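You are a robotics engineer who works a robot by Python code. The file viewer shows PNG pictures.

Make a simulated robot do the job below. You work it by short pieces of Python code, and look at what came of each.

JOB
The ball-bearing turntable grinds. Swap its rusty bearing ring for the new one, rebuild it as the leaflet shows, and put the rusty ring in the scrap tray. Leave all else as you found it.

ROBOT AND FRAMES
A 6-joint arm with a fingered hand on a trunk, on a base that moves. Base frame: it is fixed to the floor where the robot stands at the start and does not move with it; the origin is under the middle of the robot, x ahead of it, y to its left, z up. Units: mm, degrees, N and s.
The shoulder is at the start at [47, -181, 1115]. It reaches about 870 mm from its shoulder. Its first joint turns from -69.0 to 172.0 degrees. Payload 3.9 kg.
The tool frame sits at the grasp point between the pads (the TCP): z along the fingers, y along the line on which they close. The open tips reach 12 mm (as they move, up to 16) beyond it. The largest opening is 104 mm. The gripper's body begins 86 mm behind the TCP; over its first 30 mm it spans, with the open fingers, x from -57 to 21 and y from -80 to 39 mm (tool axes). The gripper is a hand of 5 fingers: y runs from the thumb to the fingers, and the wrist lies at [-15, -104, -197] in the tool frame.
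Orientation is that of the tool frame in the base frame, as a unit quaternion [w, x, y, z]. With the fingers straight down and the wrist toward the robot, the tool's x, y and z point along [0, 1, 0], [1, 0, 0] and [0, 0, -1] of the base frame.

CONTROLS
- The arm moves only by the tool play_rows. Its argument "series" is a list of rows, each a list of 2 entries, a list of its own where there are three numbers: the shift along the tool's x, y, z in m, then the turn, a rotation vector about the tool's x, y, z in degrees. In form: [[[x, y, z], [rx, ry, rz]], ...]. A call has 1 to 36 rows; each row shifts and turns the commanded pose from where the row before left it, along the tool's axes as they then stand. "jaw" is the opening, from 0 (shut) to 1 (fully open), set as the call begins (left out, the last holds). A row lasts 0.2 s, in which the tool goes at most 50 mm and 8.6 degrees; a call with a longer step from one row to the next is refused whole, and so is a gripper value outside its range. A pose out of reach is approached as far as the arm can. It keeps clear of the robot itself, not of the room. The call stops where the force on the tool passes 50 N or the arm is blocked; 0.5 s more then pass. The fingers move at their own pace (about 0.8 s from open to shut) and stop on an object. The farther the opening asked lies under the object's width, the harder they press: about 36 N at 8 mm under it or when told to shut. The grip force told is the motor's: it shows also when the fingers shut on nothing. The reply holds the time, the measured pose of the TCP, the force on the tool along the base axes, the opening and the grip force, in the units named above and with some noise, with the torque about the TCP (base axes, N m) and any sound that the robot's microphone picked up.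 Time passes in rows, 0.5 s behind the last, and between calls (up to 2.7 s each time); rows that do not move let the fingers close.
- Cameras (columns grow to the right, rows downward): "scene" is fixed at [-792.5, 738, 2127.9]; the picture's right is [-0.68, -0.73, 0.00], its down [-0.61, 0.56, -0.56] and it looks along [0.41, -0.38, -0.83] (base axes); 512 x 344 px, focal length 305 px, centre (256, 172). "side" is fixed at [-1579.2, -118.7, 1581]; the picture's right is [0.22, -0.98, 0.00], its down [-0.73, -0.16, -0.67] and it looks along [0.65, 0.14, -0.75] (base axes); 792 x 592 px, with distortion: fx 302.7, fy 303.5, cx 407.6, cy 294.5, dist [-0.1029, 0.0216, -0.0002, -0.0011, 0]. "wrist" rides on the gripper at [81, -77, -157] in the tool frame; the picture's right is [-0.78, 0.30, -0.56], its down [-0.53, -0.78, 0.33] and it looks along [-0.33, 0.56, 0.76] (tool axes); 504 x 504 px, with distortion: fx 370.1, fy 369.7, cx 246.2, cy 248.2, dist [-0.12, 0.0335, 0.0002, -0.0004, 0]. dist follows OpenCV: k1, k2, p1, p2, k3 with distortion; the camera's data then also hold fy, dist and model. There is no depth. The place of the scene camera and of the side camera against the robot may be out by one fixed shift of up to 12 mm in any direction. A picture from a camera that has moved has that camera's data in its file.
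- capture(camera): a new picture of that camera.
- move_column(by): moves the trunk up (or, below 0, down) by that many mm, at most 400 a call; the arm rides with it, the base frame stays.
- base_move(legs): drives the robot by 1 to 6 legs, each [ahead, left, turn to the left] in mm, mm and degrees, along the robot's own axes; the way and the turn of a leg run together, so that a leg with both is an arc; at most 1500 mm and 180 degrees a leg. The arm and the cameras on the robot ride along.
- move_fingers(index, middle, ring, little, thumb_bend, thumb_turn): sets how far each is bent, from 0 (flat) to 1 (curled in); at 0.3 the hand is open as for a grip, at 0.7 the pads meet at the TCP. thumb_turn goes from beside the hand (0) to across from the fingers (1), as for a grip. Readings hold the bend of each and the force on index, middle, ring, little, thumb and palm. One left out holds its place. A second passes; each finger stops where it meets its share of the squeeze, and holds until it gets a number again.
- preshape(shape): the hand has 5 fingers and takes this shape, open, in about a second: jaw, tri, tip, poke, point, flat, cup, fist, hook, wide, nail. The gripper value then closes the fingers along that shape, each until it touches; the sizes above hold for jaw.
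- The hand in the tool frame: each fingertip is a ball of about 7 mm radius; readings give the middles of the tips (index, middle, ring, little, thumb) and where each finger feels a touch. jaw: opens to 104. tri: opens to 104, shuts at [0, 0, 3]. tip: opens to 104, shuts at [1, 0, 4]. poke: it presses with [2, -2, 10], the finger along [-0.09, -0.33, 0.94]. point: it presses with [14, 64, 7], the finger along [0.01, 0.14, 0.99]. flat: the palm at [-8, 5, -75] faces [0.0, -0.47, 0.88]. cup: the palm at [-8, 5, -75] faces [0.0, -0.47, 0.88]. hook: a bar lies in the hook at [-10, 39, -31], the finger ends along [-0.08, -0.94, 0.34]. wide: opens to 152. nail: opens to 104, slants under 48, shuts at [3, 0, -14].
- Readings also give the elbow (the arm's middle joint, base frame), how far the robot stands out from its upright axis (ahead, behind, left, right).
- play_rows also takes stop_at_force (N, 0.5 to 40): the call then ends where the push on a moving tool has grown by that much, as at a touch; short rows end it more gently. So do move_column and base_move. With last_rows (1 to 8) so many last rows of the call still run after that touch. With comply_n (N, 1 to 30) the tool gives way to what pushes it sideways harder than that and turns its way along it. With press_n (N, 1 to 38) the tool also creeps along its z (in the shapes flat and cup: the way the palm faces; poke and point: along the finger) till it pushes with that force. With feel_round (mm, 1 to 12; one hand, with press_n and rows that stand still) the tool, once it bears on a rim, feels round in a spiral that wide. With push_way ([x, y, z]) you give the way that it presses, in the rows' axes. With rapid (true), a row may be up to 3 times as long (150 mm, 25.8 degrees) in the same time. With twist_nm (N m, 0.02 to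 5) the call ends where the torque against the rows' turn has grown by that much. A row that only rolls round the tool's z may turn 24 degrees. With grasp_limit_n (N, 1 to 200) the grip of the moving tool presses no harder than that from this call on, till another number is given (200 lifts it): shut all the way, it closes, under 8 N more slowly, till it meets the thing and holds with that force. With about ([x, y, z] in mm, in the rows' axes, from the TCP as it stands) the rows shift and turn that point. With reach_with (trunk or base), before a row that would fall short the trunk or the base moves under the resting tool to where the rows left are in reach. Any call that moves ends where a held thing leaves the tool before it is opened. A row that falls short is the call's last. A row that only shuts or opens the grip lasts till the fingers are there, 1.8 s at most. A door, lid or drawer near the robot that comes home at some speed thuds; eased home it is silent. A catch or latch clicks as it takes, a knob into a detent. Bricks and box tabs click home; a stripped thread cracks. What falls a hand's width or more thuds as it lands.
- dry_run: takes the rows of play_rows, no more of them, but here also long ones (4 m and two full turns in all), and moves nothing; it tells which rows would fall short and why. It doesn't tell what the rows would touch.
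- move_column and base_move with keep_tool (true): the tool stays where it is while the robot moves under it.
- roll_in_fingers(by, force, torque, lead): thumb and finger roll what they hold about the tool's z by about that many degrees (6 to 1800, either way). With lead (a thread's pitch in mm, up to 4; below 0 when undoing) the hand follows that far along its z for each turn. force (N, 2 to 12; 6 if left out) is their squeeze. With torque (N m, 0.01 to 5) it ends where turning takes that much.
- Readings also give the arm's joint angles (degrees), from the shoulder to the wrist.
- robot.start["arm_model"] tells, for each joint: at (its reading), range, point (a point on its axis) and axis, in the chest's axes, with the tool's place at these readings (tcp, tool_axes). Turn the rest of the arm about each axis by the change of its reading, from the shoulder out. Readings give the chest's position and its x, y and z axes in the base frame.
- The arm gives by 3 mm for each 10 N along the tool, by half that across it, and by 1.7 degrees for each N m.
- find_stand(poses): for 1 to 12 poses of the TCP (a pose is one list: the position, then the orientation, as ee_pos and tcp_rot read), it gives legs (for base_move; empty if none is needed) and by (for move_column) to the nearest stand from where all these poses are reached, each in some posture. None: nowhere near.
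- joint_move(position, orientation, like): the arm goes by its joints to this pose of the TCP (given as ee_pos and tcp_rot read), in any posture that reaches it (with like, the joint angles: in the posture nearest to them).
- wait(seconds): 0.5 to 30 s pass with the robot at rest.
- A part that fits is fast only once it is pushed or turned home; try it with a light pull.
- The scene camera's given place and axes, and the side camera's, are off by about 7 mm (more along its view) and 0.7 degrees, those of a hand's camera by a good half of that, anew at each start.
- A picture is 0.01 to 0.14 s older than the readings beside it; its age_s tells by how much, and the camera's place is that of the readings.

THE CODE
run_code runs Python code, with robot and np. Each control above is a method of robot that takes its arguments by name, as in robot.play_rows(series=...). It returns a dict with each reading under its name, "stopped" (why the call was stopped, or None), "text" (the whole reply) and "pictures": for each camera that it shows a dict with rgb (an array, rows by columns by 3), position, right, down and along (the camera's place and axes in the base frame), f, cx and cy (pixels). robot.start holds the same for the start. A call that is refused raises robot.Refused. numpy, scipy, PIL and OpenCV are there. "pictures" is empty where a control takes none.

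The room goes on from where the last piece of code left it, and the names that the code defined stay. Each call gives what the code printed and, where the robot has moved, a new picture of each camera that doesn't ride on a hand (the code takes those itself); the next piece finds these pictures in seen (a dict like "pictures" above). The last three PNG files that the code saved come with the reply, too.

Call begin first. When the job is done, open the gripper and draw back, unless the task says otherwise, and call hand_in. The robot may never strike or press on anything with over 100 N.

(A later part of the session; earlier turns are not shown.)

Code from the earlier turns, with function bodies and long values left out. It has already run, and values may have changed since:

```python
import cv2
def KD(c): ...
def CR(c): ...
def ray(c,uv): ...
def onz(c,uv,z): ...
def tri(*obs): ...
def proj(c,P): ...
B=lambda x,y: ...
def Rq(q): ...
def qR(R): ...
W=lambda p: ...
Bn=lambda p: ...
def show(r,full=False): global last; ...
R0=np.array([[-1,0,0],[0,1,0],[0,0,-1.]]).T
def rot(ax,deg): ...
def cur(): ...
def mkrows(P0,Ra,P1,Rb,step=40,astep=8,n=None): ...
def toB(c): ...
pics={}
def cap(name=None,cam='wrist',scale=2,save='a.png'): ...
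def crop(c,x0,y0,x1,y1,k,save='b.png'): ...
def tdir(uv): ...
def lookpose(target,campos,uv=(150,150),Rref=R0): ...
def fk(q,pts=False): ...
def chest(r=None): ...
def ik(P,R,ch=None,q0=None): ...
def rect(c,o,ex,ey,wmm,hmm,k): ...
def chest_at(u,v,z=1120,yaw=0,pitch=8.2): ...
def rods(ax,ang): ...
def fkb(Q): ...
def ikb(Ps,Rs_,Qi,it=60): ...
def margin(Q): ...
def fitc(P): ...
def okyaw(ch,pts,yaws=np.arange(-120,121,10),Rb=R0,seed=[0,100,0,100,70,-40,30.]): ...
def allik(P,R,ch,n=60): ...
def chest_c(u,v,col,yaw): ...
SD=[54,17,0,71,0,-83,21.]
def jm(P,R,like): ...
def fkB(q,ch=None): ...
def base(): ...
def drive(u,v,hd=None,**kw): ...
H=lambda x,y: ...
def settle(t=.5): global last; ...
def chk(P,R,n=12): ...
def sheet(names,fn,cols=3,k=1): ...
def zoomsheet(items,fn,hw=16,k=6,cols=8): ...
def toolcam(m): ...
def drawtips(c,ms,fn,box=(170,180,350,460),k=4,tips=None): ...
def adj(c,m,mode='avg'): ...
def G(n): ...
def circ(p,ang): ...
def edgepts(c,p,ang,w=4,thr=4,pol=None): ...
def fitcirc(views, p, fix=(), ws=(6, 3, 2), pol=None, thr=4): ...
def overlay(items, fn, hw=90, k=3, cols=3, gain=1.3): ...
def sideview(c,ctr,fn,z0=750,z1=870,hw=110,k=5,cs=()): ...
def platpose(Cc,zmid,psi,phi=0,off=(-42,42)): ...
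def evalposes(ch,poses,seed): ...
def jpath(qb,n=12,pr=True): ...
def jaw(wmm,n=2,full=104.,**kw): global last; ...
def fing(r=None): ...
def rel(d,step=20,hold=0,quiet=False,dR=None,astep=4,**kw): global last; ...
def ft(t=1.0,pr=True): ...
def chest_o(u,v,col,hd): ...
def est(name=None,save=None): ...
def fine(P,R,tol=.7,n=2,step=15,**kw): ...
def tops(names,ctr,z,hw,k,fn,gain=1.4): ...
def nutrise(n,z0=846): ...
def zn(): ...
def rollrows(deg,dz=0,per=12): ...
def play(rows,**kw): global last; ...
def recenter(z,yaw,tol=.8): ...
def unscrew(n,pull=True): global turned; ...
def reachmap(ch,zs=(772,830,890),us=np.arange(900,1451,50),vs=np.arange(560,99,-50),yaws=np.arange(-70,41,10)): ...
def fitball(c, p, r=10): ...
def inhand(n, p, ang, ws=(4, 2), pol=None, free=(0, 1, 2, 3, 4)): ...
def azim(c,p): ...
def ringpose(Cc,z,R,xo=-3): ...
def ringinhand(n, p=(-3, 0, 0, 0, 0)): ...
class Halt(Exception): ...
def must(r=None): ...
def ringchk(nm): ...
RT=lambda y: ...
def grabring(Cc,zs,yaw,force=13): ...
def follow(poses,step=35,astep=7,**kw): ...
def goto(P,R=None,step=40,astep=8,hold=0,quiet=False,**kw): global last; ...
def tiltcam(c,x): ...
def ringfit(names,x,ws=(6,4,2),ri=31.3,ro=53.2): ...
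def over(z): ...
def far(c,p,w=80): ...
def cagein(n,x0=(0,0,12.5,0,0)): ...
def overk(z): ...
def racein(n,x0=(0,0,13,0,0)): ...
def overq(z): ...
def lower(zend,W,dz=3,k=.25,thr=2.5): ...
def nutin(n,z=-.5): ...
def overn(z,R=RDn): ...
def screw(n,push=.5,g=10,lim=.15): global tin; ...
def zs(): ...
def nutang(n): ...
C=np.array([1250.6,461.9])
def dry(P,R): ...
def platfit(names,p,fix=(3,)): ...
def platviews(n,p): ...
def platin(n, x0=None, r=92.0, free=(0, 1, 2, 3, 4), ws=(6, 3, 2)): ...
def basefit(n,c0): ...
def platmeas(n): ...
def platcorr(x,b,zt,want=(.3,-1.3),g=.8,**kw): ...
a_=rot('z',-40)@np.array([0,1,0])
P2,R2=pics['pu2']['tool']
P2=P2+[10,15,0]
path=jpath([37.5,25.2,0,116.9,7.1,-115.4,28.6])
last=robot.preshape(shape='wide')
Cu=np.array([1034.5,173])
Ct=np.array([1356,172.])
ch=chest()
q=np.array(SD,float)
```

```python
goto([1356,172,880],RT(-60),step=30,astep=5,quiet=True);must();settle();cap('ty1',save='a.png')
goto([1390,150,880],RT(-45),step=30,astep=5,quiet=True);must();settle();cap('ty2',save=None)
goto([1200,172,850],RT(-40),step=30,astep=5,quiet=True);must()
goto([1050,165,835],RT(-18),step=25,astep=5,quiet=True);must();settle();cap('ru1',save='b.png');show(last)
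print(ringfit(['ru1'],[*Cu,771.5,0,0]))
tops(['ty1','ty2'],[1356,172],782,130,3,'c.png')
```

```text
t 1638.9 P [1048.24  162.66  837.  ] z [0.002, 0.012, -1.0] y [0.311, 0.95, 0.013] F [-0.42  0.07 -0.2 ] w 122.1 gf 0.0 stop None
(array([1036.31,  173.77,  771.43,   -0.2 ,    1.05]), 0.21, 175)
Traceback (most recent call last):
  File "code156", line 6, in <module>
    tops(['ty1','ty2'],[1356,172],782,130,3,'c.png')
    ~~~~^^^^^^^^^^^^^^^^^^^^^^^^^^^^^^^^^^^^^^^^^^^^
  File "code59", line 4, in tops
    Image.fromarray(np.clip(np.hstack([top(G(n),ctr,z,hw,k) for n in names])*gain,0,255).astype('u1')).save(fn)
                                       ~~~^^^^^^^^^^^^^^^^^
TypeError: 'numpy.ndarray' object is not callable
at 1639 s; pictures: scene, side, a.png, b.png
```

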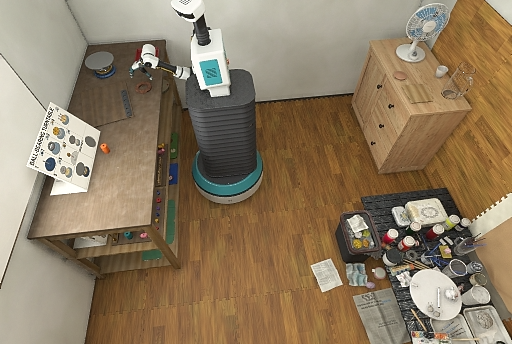

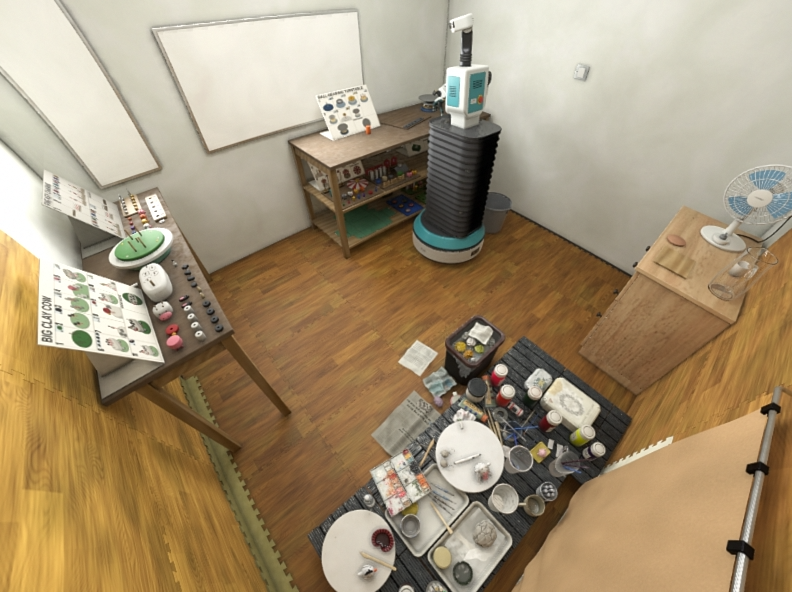

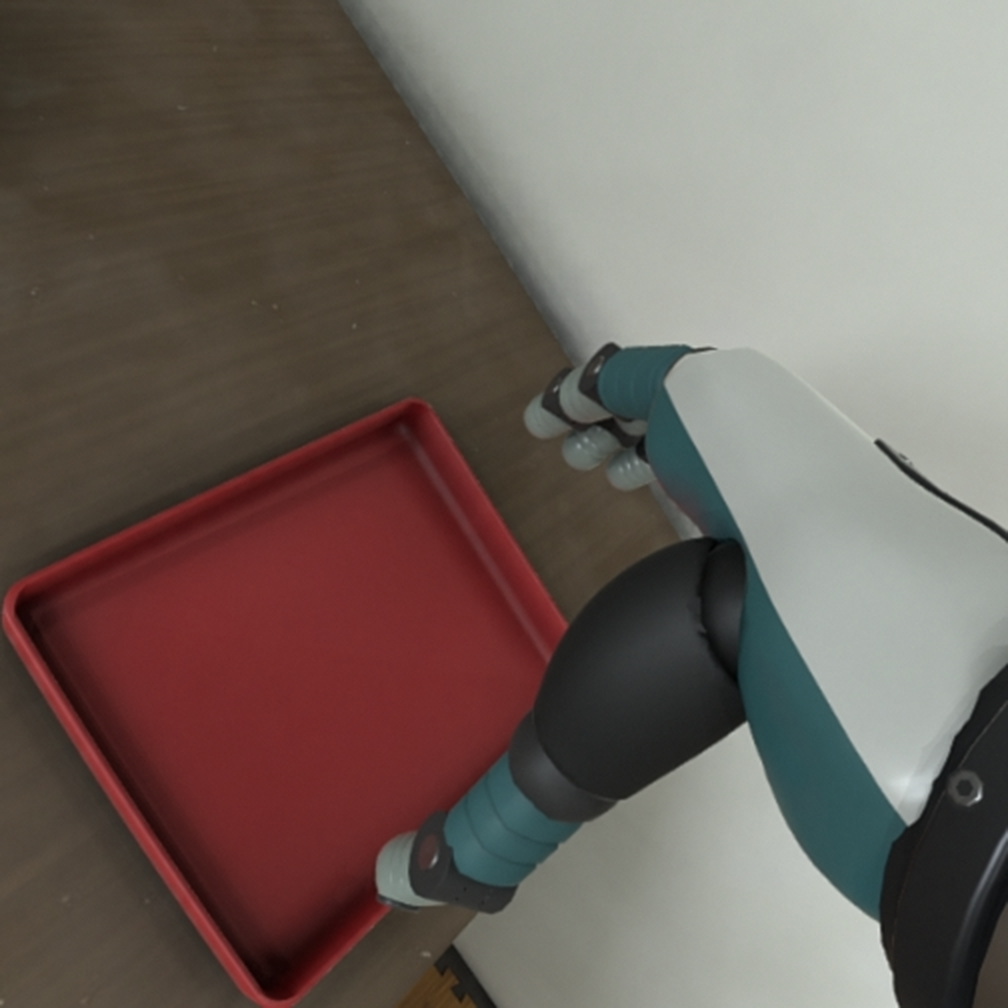

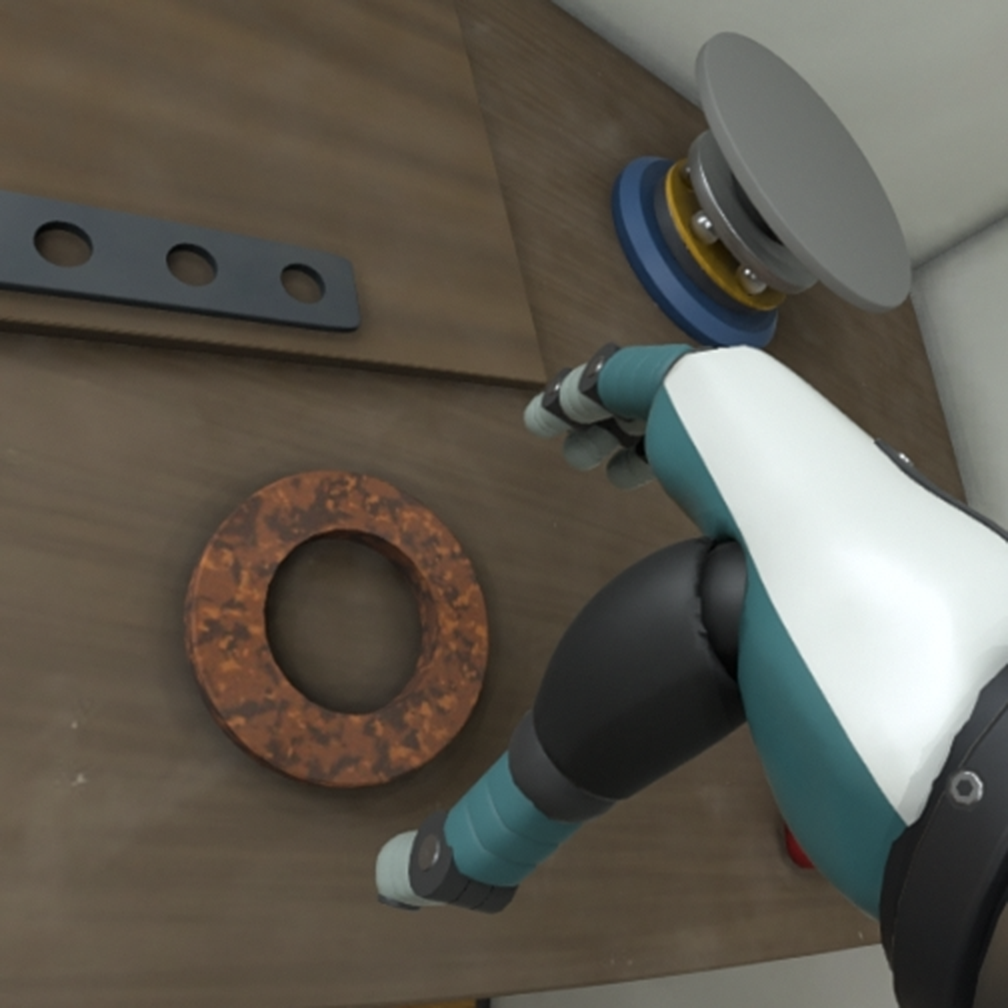

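```python
for uv in[(415,401),(6,602),(280,1004)]: print(onz(G('ty1'),np.array(uv)/2,782))
c=G('ru1');print(fitcirc([(c,far(c,Cu,110))],[1036,174,771.3,53.2],fix=(2,3),pol=(-1,0,1)))
Cu=np.array([1036.0,173.7])
grabring(Cu,760,-18);cap('ru2');print(cur()[0])
```

```text
[1453.25  250.48  782.  ]
[1273.31  248.01  782.  ]
[1276.48   95.78  782.  ]
(array([1035.72,  173.4 ,  771.3 ,   53.2 ]), 0.23, 63)
fine: err [ 0.13  0.41 -0.71] [ 0.31  0.09 -0.24]
fine: err [ 0.14  0.73 -0.03] [0.08 0.17 0.3 ]
w 122.1 gf 0.1 ff [0.1, 0.0, 0.0, 0.0, 0.1, 0.0] tips [[5.9, 67.4, -1.3], [-10.8, 66.5, -0.7], [-26.2, 67.8, -4.0], [-43.5, 65.2, -25.4], [0.8, -68.0, -3.1]] {}
P [1034.24  175.36  771.8 ] Fmean [0.23, 0.62, 5.67] T [-0.223, 0.086, 0.04] w 45.0 gf 0.0 ff [0.1, 0.7, 0.0, 0.1, 4.9, 0.0] 
w 45.0 gf 0.0 ff [0.1, 0.7, 0.0, 0.1, 4.9, 0.0] tips [[6.1, 13.2, 3.9], [-10.6, 22.7, 4.4], [-27.1, 11.4, 0.1], [-43.3, 59.5, -20.5], [-0.5, -43.3, 2.7]] {'touch': [None, [-7.4, 20.9, 11.8], None, None, [4.7, -48.6, 10.9]]}
[1034.24  175.36  771.8 ]
at 1651 s; pictures: scene, side, a.png
```

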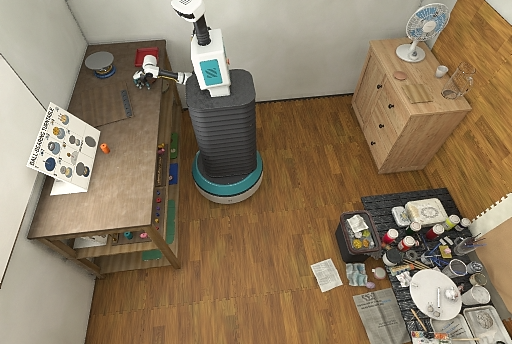

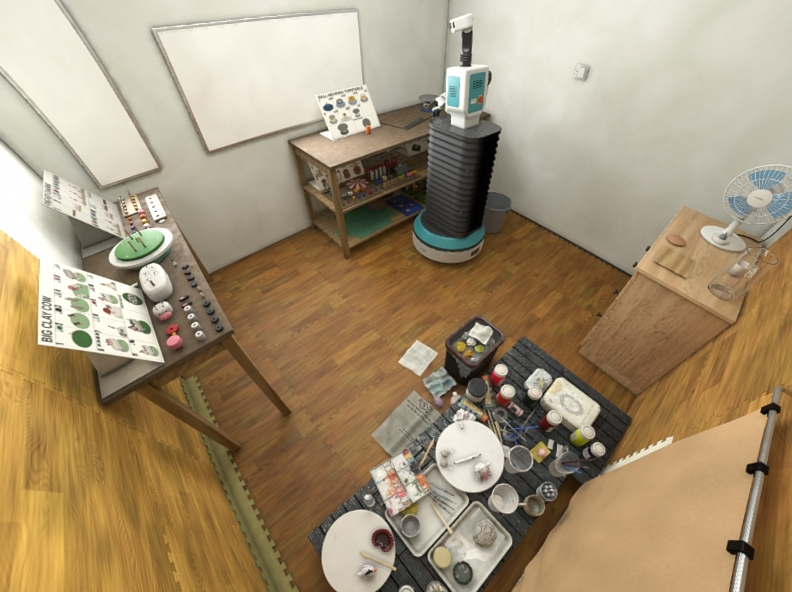

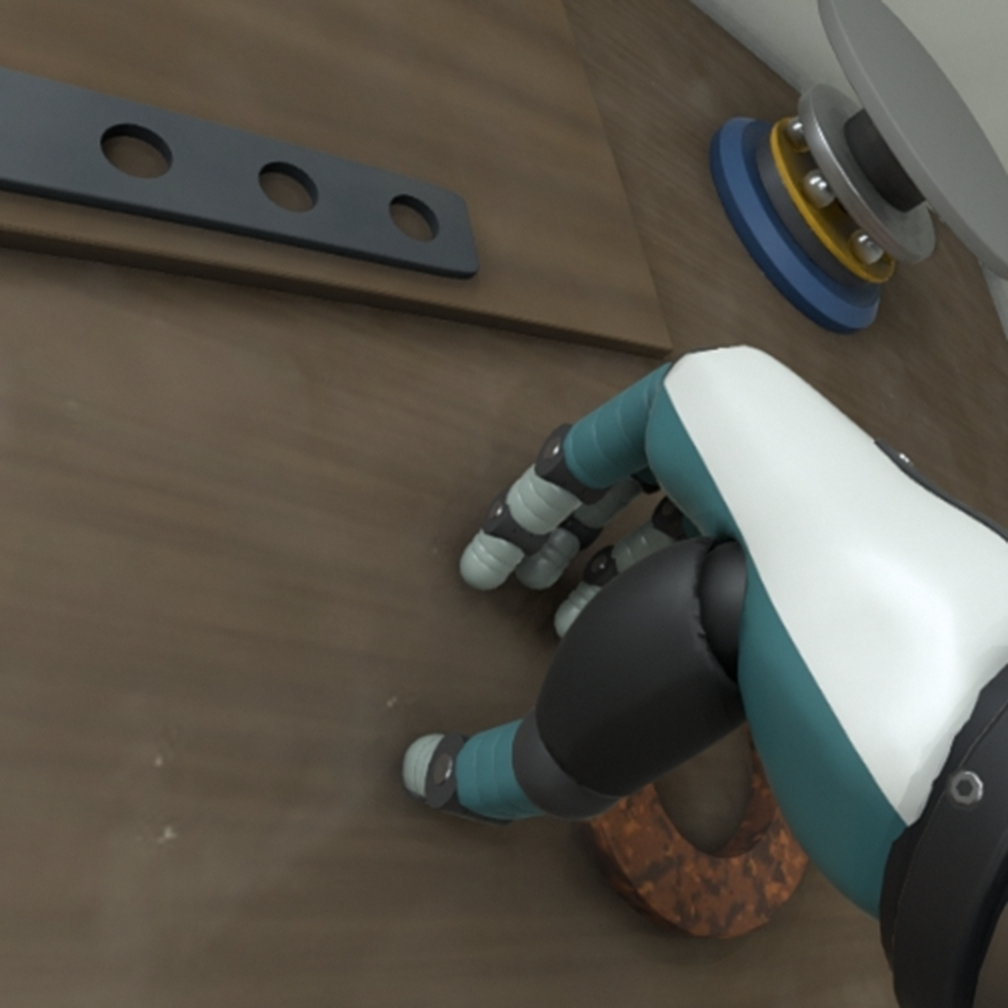

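```python
rel([0,0,30],step=5,quiet=True);must()
jaw(121,4,full=152,grasp_limit_n=200)
goto([1130,125,850],RT(-18),step=20,quiet=True);must();settle();cap('ru3')
```

```text
at 1657 s; pictures: scene, side, a.png
```

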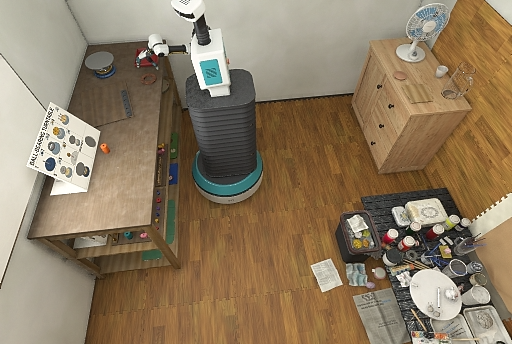

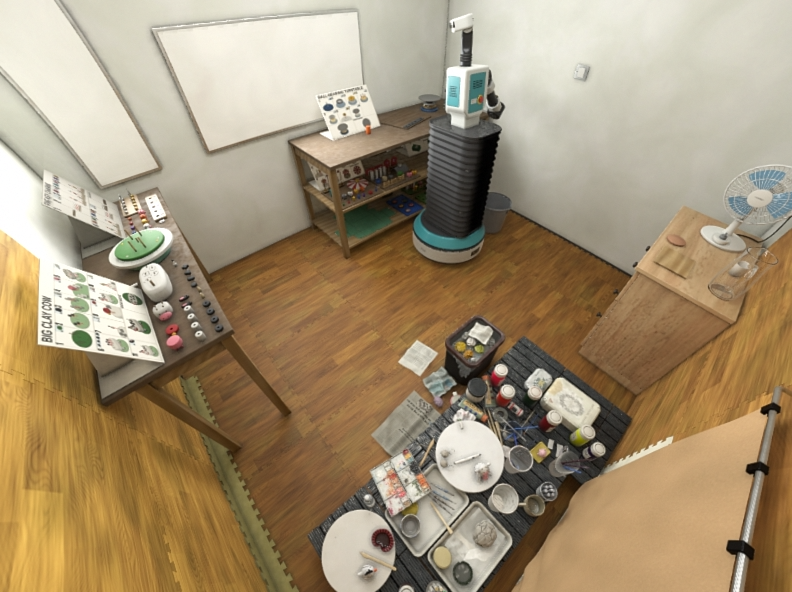

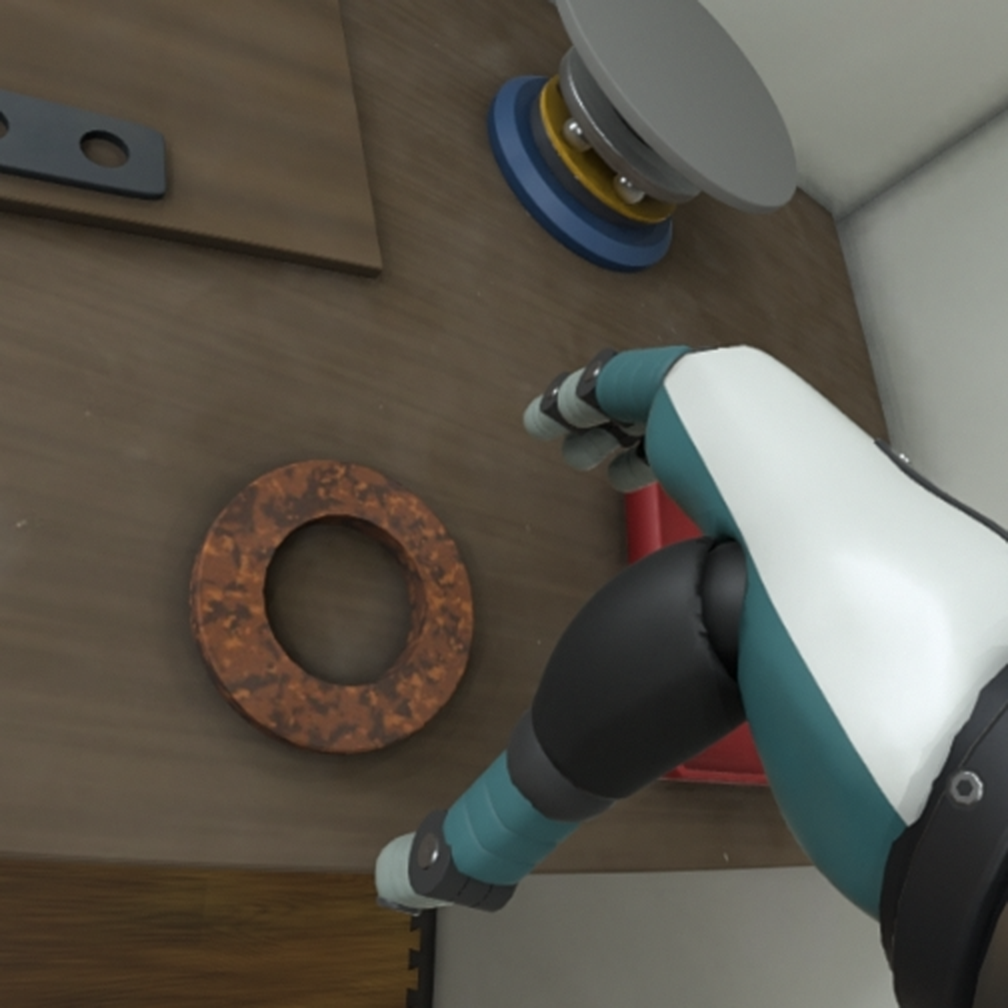

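```python
c=G('ru3');p=onz(c,(343/2,602/2),771.3);print(p)
f1=fitcirc([(c,far(c,p,110))],[*p[:2],771.3,53.2],fix=(2,3),pol=(-1,0,1));print(f1,ringfit(['ru3'],[*f1[0][:2],771.3,0,0]))
Cu=f1[0][:2];Ru=RT(-25)
fine(ringpose(Cu,795,Ru,-.5),Ru,n=2);must();cap('ru4',save=None);c=G('ru4')
f2=fitcirc([(c,far(c,Cu,110))],[*Cu,771.3,53.2],fix=(2,3),pol=(-1,0,1));print(f2,ringfit(['ru4'],[*Cu,771.3,0,0]))
jaw(116,3,full=152);fing()
fine(ringpose(Cu,770.6,Ru,-.5),Ru,step=3,stop_at_force=2.5,n=2);ft(.5);fing();cap('ru5')
print(ringinhand('ru5')[:3])
```

```text
[1120.52  144.43  771.3 ]
(array([1121.67,  146.45,  771.3 ,   53.2 ]), 0.26, 65) (array([1121.86,  146.38,  772.17,    0.21,    1.18]), 0.19, 178)
fine: err [-0.36  0.37  1.08] [ 0.14 -0.04 -0.01]
(array([1121.09,  147.24,  771.3 ,   53.2 ]), 0.17, 30) (array([1120.96,  146.88,  773.01,   -0.67,    0.99]), 0.18, 129)
w 114.1 gf 0.1 ff [0.0, 0.1, 0.0, 0.0, 0.1, 0.0] tips [[5.6, 62.1, 1.3], [-11.6, 65.0, 1.3], [-28.0, 66.5, -2.8], [-43.1, 61.6, -22.2], [0.9, -59.6, 1.0]] {}
fine: err [ 0.31 -0.13 -0.3 ] [0.01 0.   0.02]
P [1121.17  147.18  770.6 ] Fmean [-0.18, 0.07, 0.28] T [-0.014, 0.002, 0.01] w 115.2 gf 0.1 ff [0.0, 0.1, 0.0, 0.1, 0.0, 0.0] 
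w 115.2 gf 0.1 ff [0.0, 0.1, 0.0, 0.1, 0.0, 0.0] tips [[5.9, 64.2, -1.3], [-11.6, 65.0, 1.3], [-28.0, 66.5, -2.8], [-43.1, 61.6, -22.2], [-0.2, -65.4, -0.7]] {}
(array([-0.63, -0.09, -0.96,  1.94, -0.3 ]), 0.19, 91)
at 1668 s; pictures: scene, side, a.png
```

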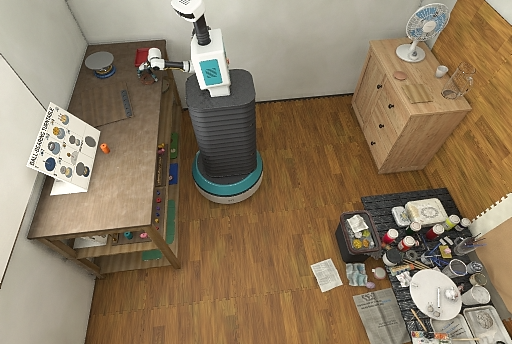

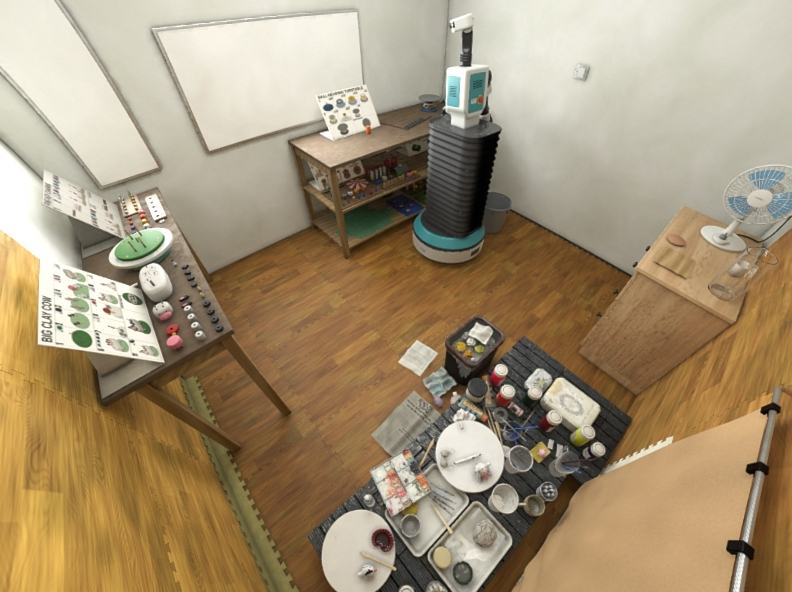

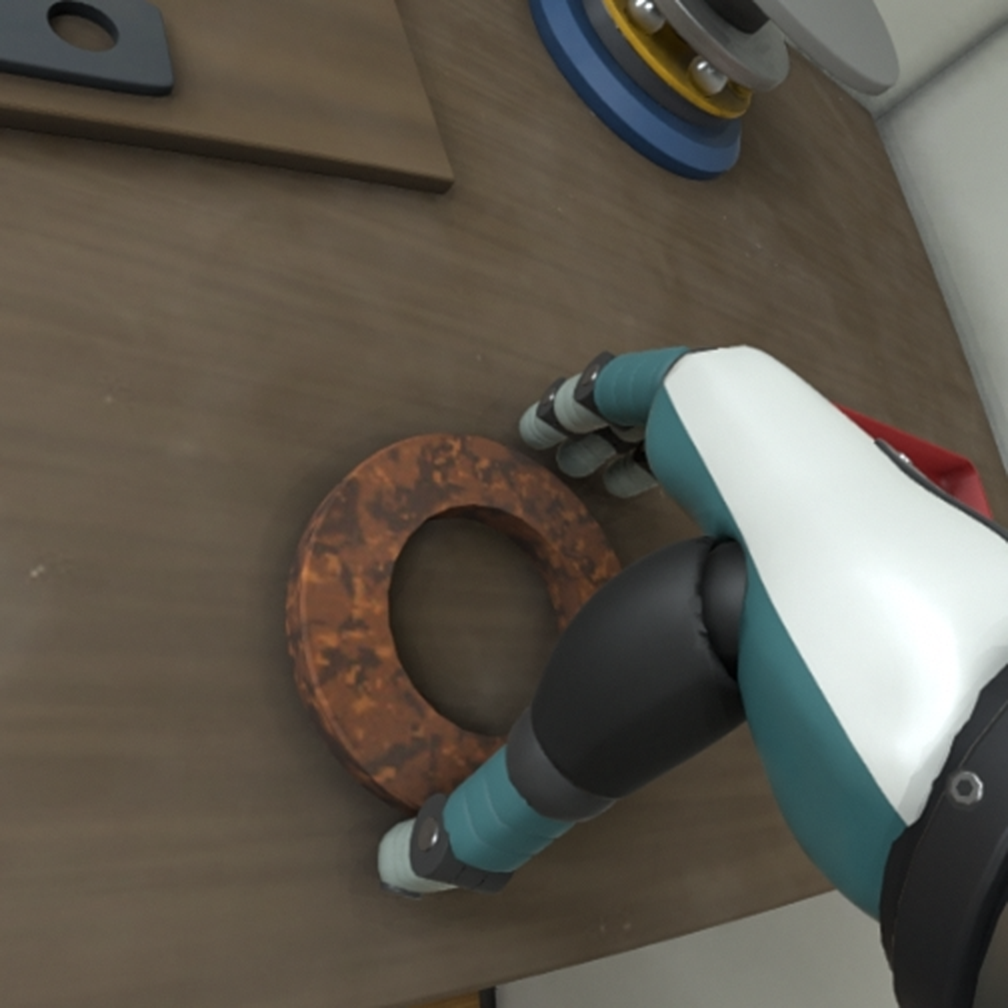

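```python
jaw(96,6,full=152,grasp_limit_n=7);ft(.5);fing()
rel([0,0,-.6],quiet=True)
jaw(92,4,full=152,grasp_limit_n=12);ft(.5);fing();cap('ru6');print(ringinhand('ru6')[:3])
```

```text
P [1120.96  146.29  771.3 ] Fmean [0.01, -0.87, 2.37] T [-0.109, 0.082, -0.03] w 103.4 gf 6.9 ff [4.0, 1.9, 0.4, 0.0, 7.5, 0.0] 
w 103.4 gf 6.9 ff [4.0, 1.9, 0.4, 0.0, 7.5, 0.0] tips [[6.2, 58.3, 2.5], [-10.8, 56.8, 3.8], [-27.4, 52.7, -0.3], [-42.9, 53.1, -16.9], [0.1, -60.3, 0.9]] {'touch': [[5.4, 52.2, 0.4], [-8.2, 52.5, 4.1], [-23.6, 47.9, -0.2], None, [2.1, -54.4, -1.0]]}
P [1121.16  146.68  771.5 ] Fmean [-0.48, -1.1, 3.65] T [-0.02, 0.01, 0.08] w 98.3 gf 12.2 ff [7.1, 2.4, 0.8, 0.1, 11.6, 0.1] 
w 98.3 gf 12.2 ff [7.1, 2.4, 0.8, 0.1, 11.6, 0.1] tips [[6.2, 58.3, 2.5], [-10.8, 56.8, 3.8], [-27.5, 51.8, 0.0], [-42.9, 53.1, -16.9], [0.1, -60.3, 0.9]] {'touch': [[5.3, 52.3, 1.2], [-10.7, 51.4, 3.8], [-24.1, 47.7, 0.5], None, [1.7, -53.9, -0.4]]}
(array([-0.6 ,  1.43,  1.18,  1.65,  0.22]), 0.22, 86)
at 1672 s; pictures: scene, side, a.png
```

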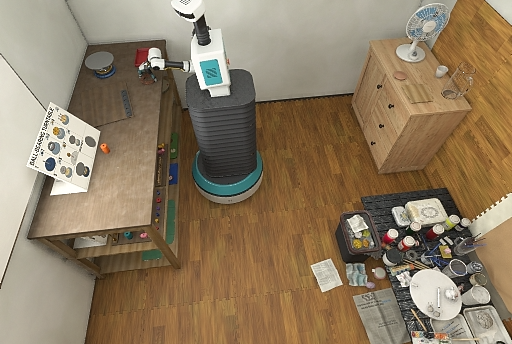

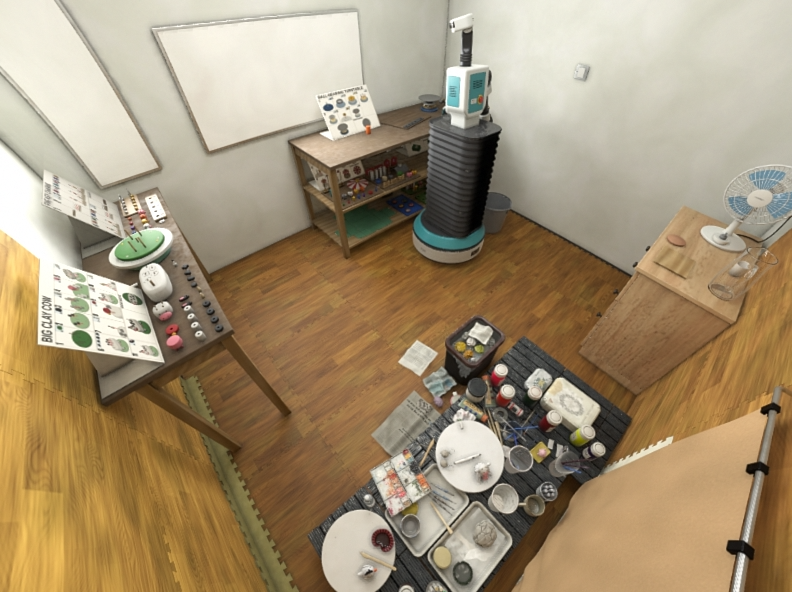

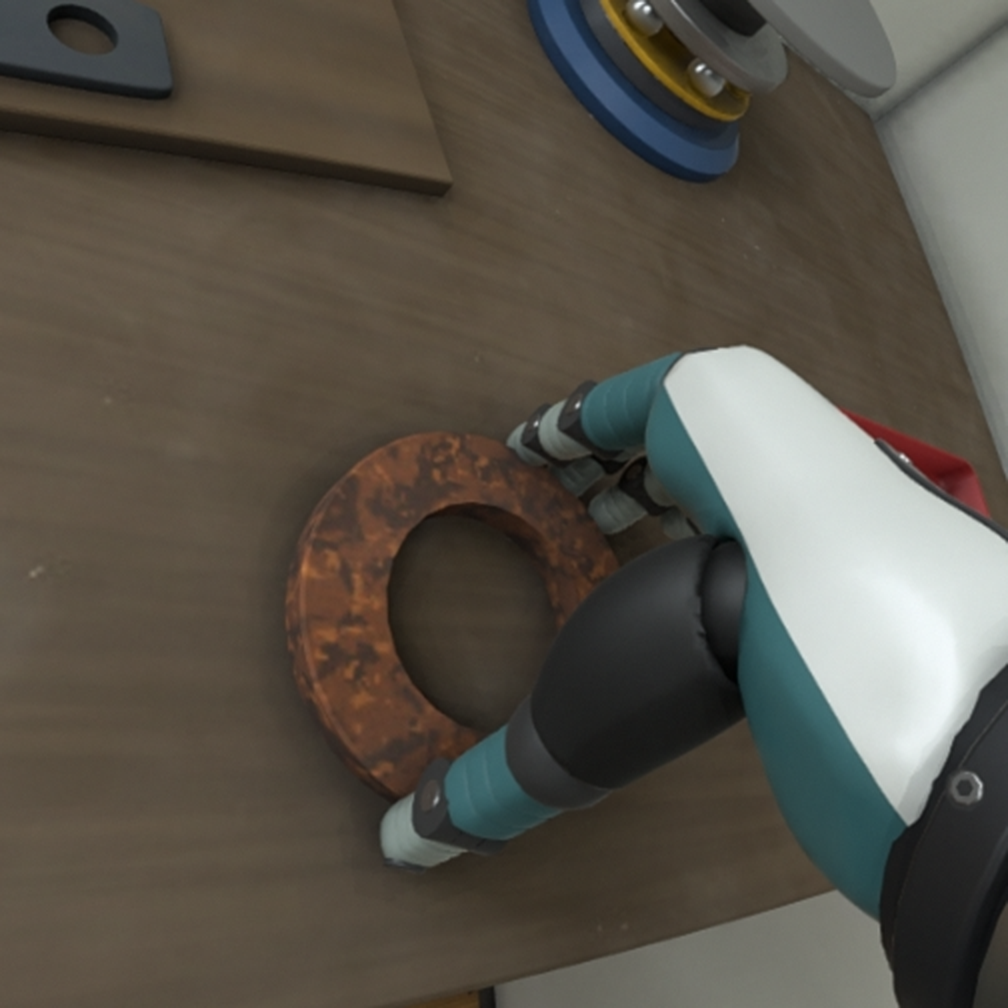

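```python
def shiftpx(a,b):
    A_=cv2.cvtColor(pics[a]['rgb'],cv2.COLOR_RGB2GRAY).astype('f4');B_=cv2.cvtColor(pics[b]['rgb'],cv2.COLOR_RGB2GRAY).astype('f4')
    out=[]
    for (x0,x1,y0,y1) in[(205,245,224,248),(158,188,280,340),(180,210,355,380)]:
        m=np.zeros(A_.shape,'u1');m[y0:y1,x0:x1]=1;W_=np.eye(2,3,dtype='f4')
        try: _,W_=cv2.findTransformECC(A_,B_,W_,cv2.MOTION_TRANSLATION,(3,50,1e-5),m,3)
        except Exception: W_*=np.nan
        out.append(W_[:,2].round(2).tolist())
    return out
rel([0,0,6],step=3,quiet=True);must();cap('ru7',save=None);print(last['time'],shiftpx('ru6','ru7'),last['touch'])
ft(1.5);cap('ru8');print(last['time'],shiftpx('ru7','ru8'),last['touch'])
```

```text
1673.1 [[-0.7099999785423279, 0.5], [-0.8500000238418579, 0.7099999785423279], [-0.6100000143051147, 0.33000001311302185]] [[4.9, 52.5, 1.3], [-10.7, 51.2, 4.1], [-24.1, 48.3, 1.3], None, [0.3, -53.7, -0.2]]
P [1120.51  147.07  774.8 ] Fmean [-0.01, -0.21, -1.73] T [-0.02, 0.01, 0.04] w 102.1 gf 11.8 ff [6.1, 3.3, 1.3, 0.0, 9.8, 0.1] 
1674.6 [[-0.4699999988079071, 0.36000001430511475], [-0.09000000357627869, 1.25], [1.0499999523162842, 1.0]] [[5.9, 52.1, 1.9], [-8.9, 52.9, 4.8], [-23.7, 47.8, 0.5], None, [0.1, -54.8, 0.4]]
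at 1675 s; pictures: scene, side, a.png
```

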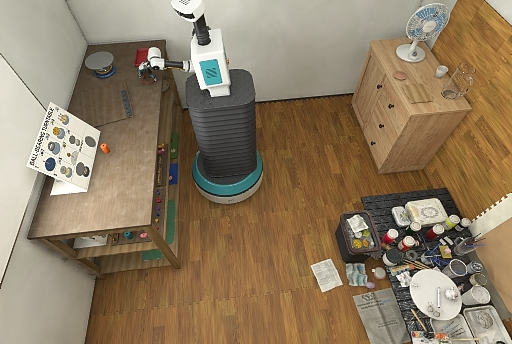

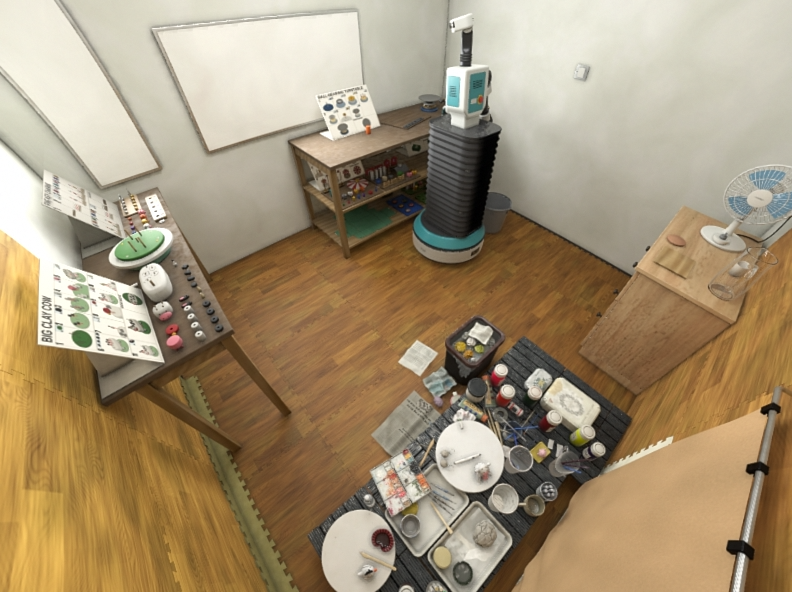

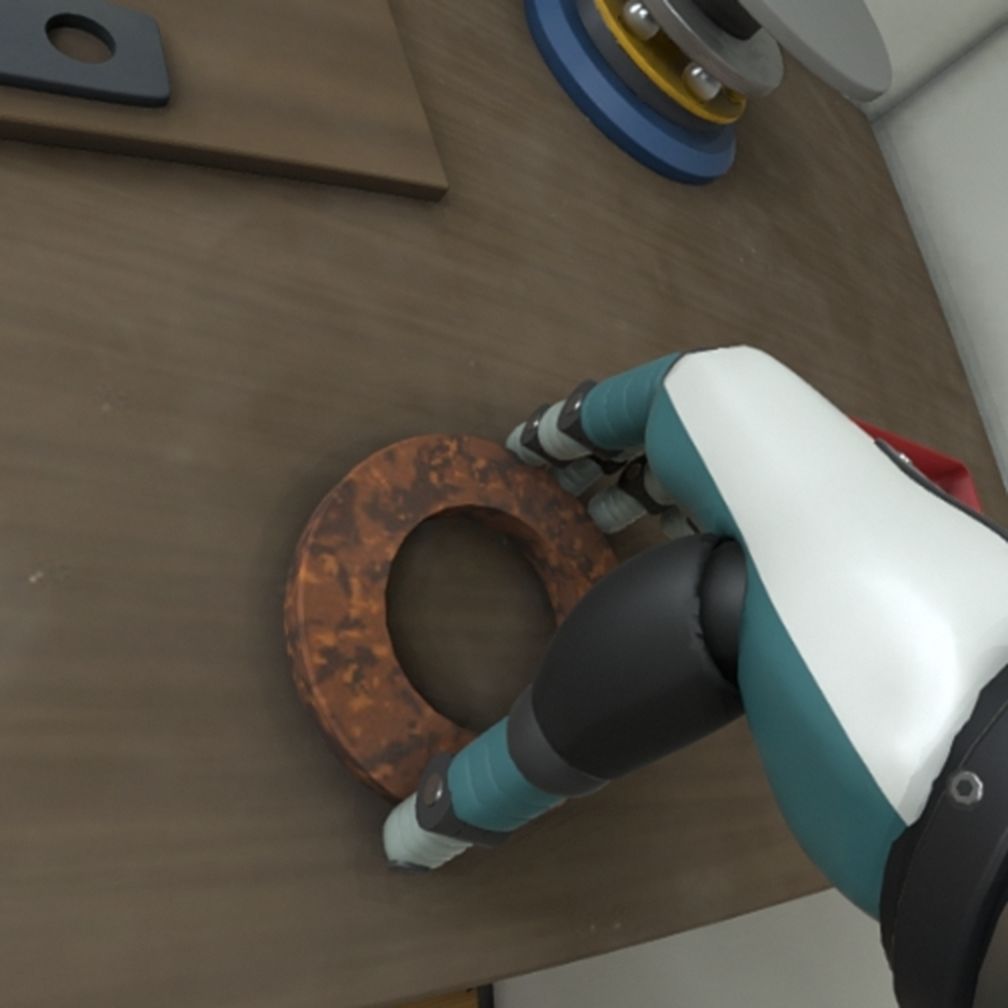

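```python
Ru=RT(-45)
goto([1178,166,775.5],Ru,step=14,astep=5,quiet=True);print(last['stopped'],last['touch'],cur()[0])
if not last['stopped']: rel([0,0,-3],step=1.5,stop_at_force=3,quiet=True)
jaw(119,5,full=152,grasp_limit_n=200);rel([0,0,3],quiet=True);settle();cap('ru9');print(cur()[0],ringinhand('ru9',(0,0,4,0,0))[:3])
```

```text
None [[5.0, 52.2, 2.5], [-9.3, 51.9, 4.0], [-23.9, 48.0, 1.0], None, [1.7, -53.9, -0.5]] [1179.98  166.05  775.8 ]
[1178.03  166.86  776.1 ] (array([-2.67,  2.74,  9.97, -0.47, -0.02]), 0.19, 83)
at 1680 s; pictures: scene, side, a.png
```

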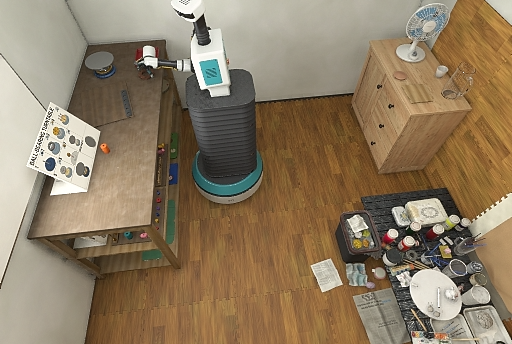

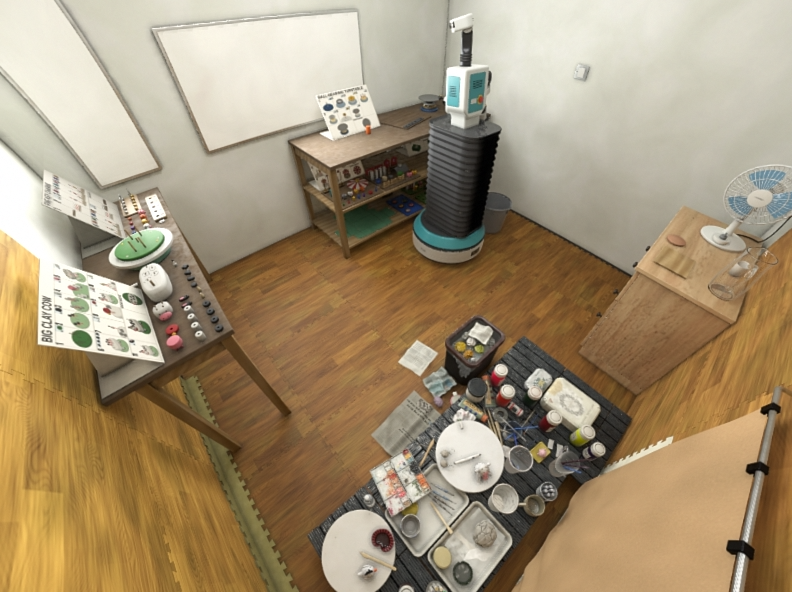

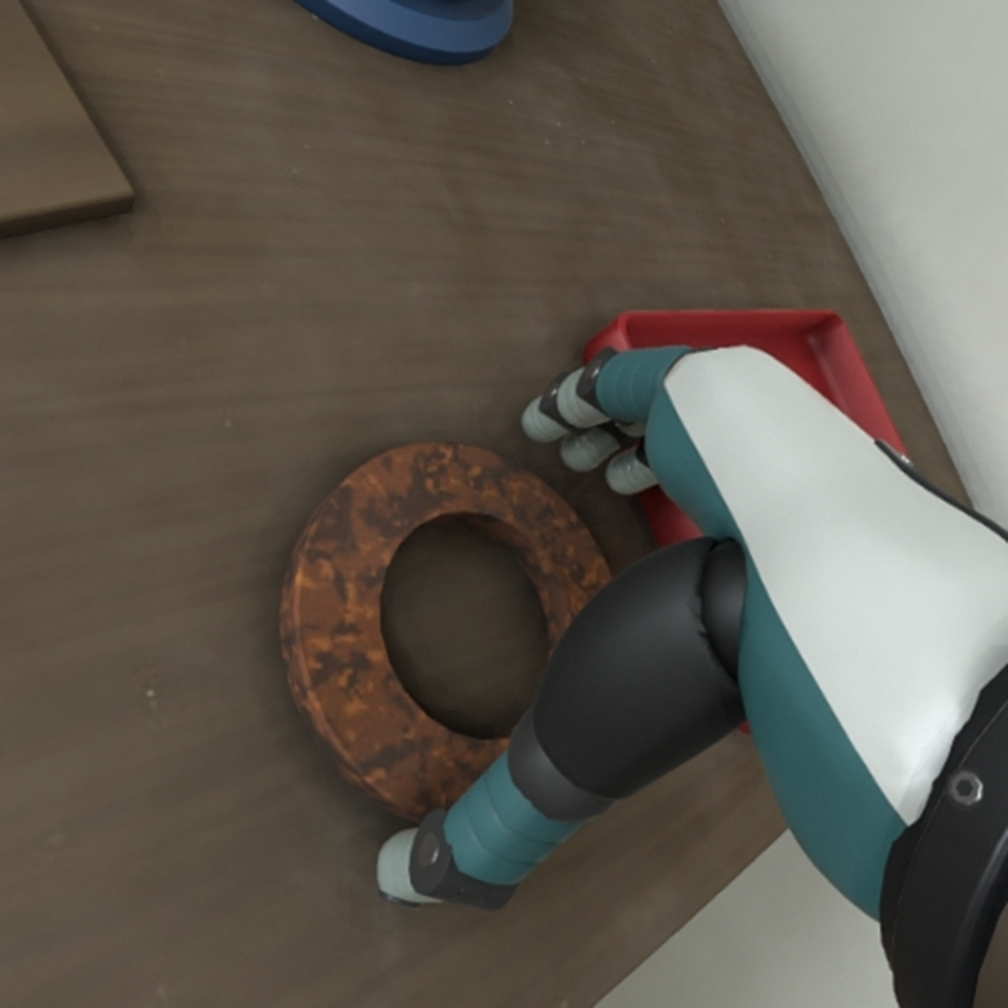

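```python
Ru=rot('z',-45)@rot('x',1.4)@R0@rot('y',-3)
p,Rm,c=est('ru9');f2=fitcirc([(G('ru9'),azim(G('ru9'),p)+np.arange(25,125,3.))],[*p[:2],771.3,53.2],fix=(2,3),pol=(-1,0,1));print(p,f2)
Cu=.5*(f2[0][:2]+p[:2]);jaw(114,3,full=152)
fine(ringpose(Cu,769.6,Ru,-1),Ru,step=2,stop_at_force=3,n=1);ft(.5);fing()
jaw(92,5,full=152,grasp_limit_n=11);show(last);fing();T=last['touch']
good=T[0] is not None and T[1] is not None and T[4] is not None and T[0][2]<1.3 and T[4][2]<.4 and last['grip_width']>95
print('good',good)
if good:
    P0,Ra=cur();d=np.array([1362,172,0])-[P0[0],P0[1],0]
    ws_=[np.array([0,0,16.])]*2+[d*k/184 for k in(14,35,43,43,35,14)]+[np.zeros(3)]+[np.array([0,0,-11.])]*2
    r=play([[(Ra.T@w/1000).tolist(),[0,0,0]] for w in ws_]);show(r);fing()
    if not r['stopped']: rel([0,0,-9],step=2,stop_at_force=3);fing()
cap('ru10')
```

```text
[1177.96  166.22  776.21] (array([1177.66,  165.21,  771.3 ,   53.2 ]), 0.2, 29)
fine: err [-0.51 -0.57 -0.26] [-0.03  0.21  0.05]
P [1176.42  166.19  769.2 ] Fmean [-0.14, -0.09, 0.49] T [0.009, -0.03, -0.01] w 115.3 gf 0.1 ff [0.0, 0.1, 0.0, 0.0, 0.0, 0.0] 
w 115.3 gf 0.1 ff [0.0, 0.1, 0.0, 0.0, 0.0, 0.0] tips [[5.8, 63.5, 0.1], [-10.8, 64.6, 0.8], [-28.2, 64.6, -2.9], [-42.4, 61.9, -21.9], [-0.2, -63.8, -1.4]] {}
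t 1686.8 P [1176.57  166.67  771.  ] z [0.051, -0.018, -0.999] y [0.706, 0.708, 0.023] F [-0.29 -0.46  1.1 ] w 109.8 gf 11.2 stop None
w 109.8 gf 11.2 ff [4.9, 1.9, 0.0, 0.0, 7.5, 0.0] tips [[5.0, 60.1, 2.3], [-10.7, 60.3, 2.8], [-28.3, 56.6, 0.4], [-42.4, 54.0, -17.4], [-0.1, -57.5, 0.7]] {'touch': [[5.7, 54.6, -1.5], [-9.9, 54.2, 2.2], None, None, [1.0, -50.2, -1.2]]}
good True
t 1689.4 P [1362.13  171.25  779.7 ] z [0.052, -0.022, -0.998] y [0.708, 0.706, 0.021] F [ 0.22  0.04 -2.3 ] w 100.7 gf 11.1 stop None
w 100.7 gf 11.1 ff [6.0, 2.1, 0.0, 0.0, 8.0, 0.1] tips [[5.0, 60.1, 2.3], [-10.7, 60.3, 2.8], [-28.3, 56.6, 0.4], [-42.4, 54.0, -17.4], [-1.2, -56.9, 2.1]] {'touch': [[5.5, 55.2, 0.2], [-9.0, 55.3, 3.4], None, None, [-0.3, -51.3, -1.2]]}
t 1691.0 P [1362.85  171.28  774.9 ] z [0.052, -0.022, -0.998] y [0.708, 0.706, 0.021] F [ 0.59 -0.81 -0.7 ] w 99.7 gf 11.2 stop stopped in row 5: the force on the tool changed by as much as was asked; the commanded pose now lies on the row's line, as far along as the tool got
w 99.7 gf 11.2 ff [6.1, 2.3, 0.1, 0.0, 8.2, 0.0] tips [[5.0, 60.1, 2.3], [-10.7, 60.3, 2.8], [-28.3, 56.6, 0.4], [-42.4, 54.0, -17.4], [0.2, -56.7, 2.1]] {'touch': [[5.6, 55.0, -0.6], [-10.0, 55.2, 3.1], None, None, [1.8, -51.5, -1.2]]}
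at 1691 s; pictures: scene, side, a.png
```

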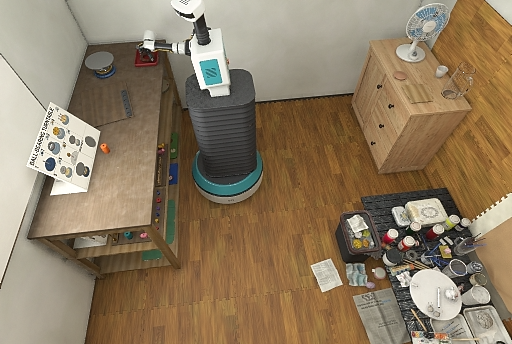

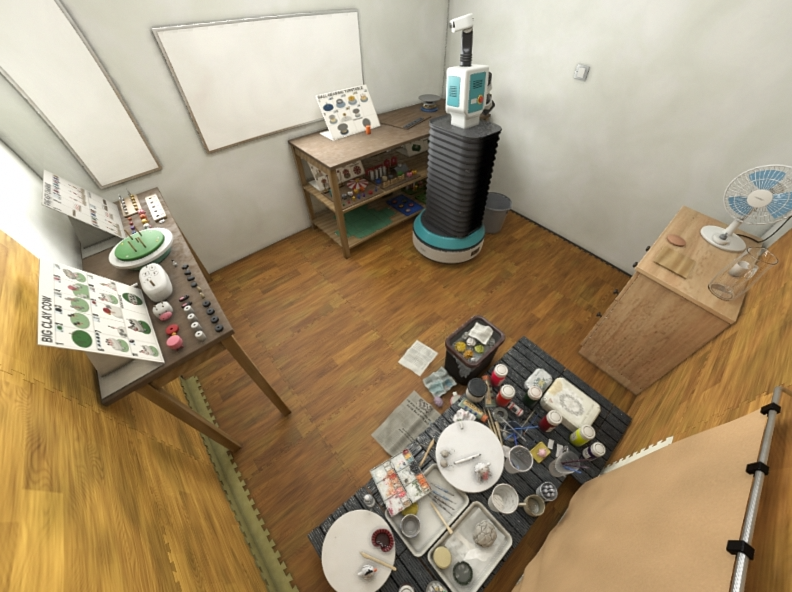

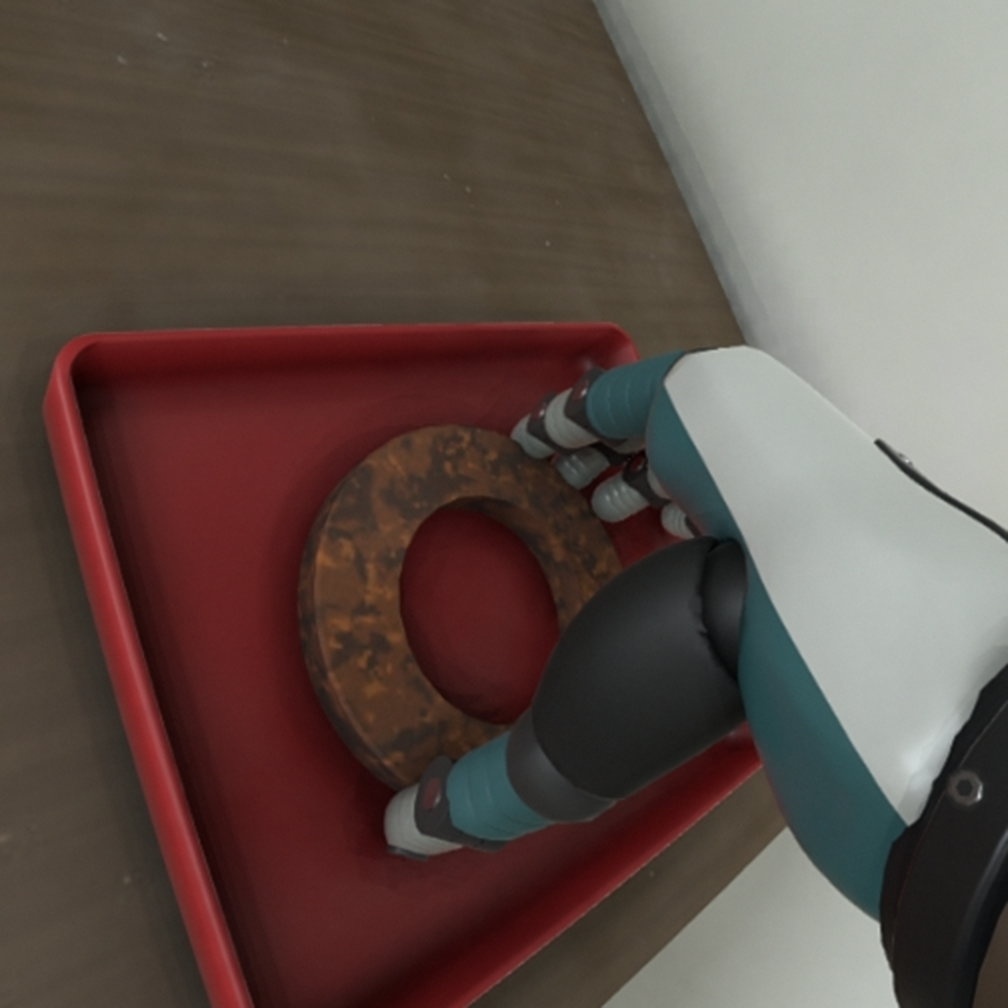

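```python
jaw(115,5,full=152,grasp_limit_n=200);ft(.5);fing()
rel([0,0,40],step=5,stop_at_force=4,quiet=True);must()
goto([1356,172,880],RT(-60),step=15,astep=4,quiet=True);must();settle();cap('fin1',save='a.png')
for uv in[(415,401),(6,602)]: print(onz(G('fin1'),np.array(uv)/2,782))
goto([1150,200,870],RT(-25),step=30,astep=5,quiet=True);must()
goto([1110,240,830],RT(-25),step=20,astep=5,quiet=True);must();settle();cap('fin2',save='b.png')
sheet(['ty1','fin1'],'c.png',cols=2,k=1.3)
```

```text
P [1362.74  171.44  774.7 ] Fmean [-0.04, -0.29, -0.12] T [0.004, -0.022, -0.02] w 115.2 gf 0.1 ff [0.0, 0.1, 0.0, 0.0, 0.0, 0.0] 
w 115.2 gf 0.1 ff [0.0, 0.1, 0.0, 0.0, 0.0, 0.0] tips [[6.5, 63.4, -1.0], [-10.7, 64.6, 0.8], [-27.9, 64.9, -3.1], [-43.5, 63.1, -23.0], [-0.4, -64.9, -1.7]] {}
[1454.4   251.11  782.  ]
[1273.91  248.87  782.  ]
at 1701 s; pictures: scene, side, a.png, b.png, c.png
```

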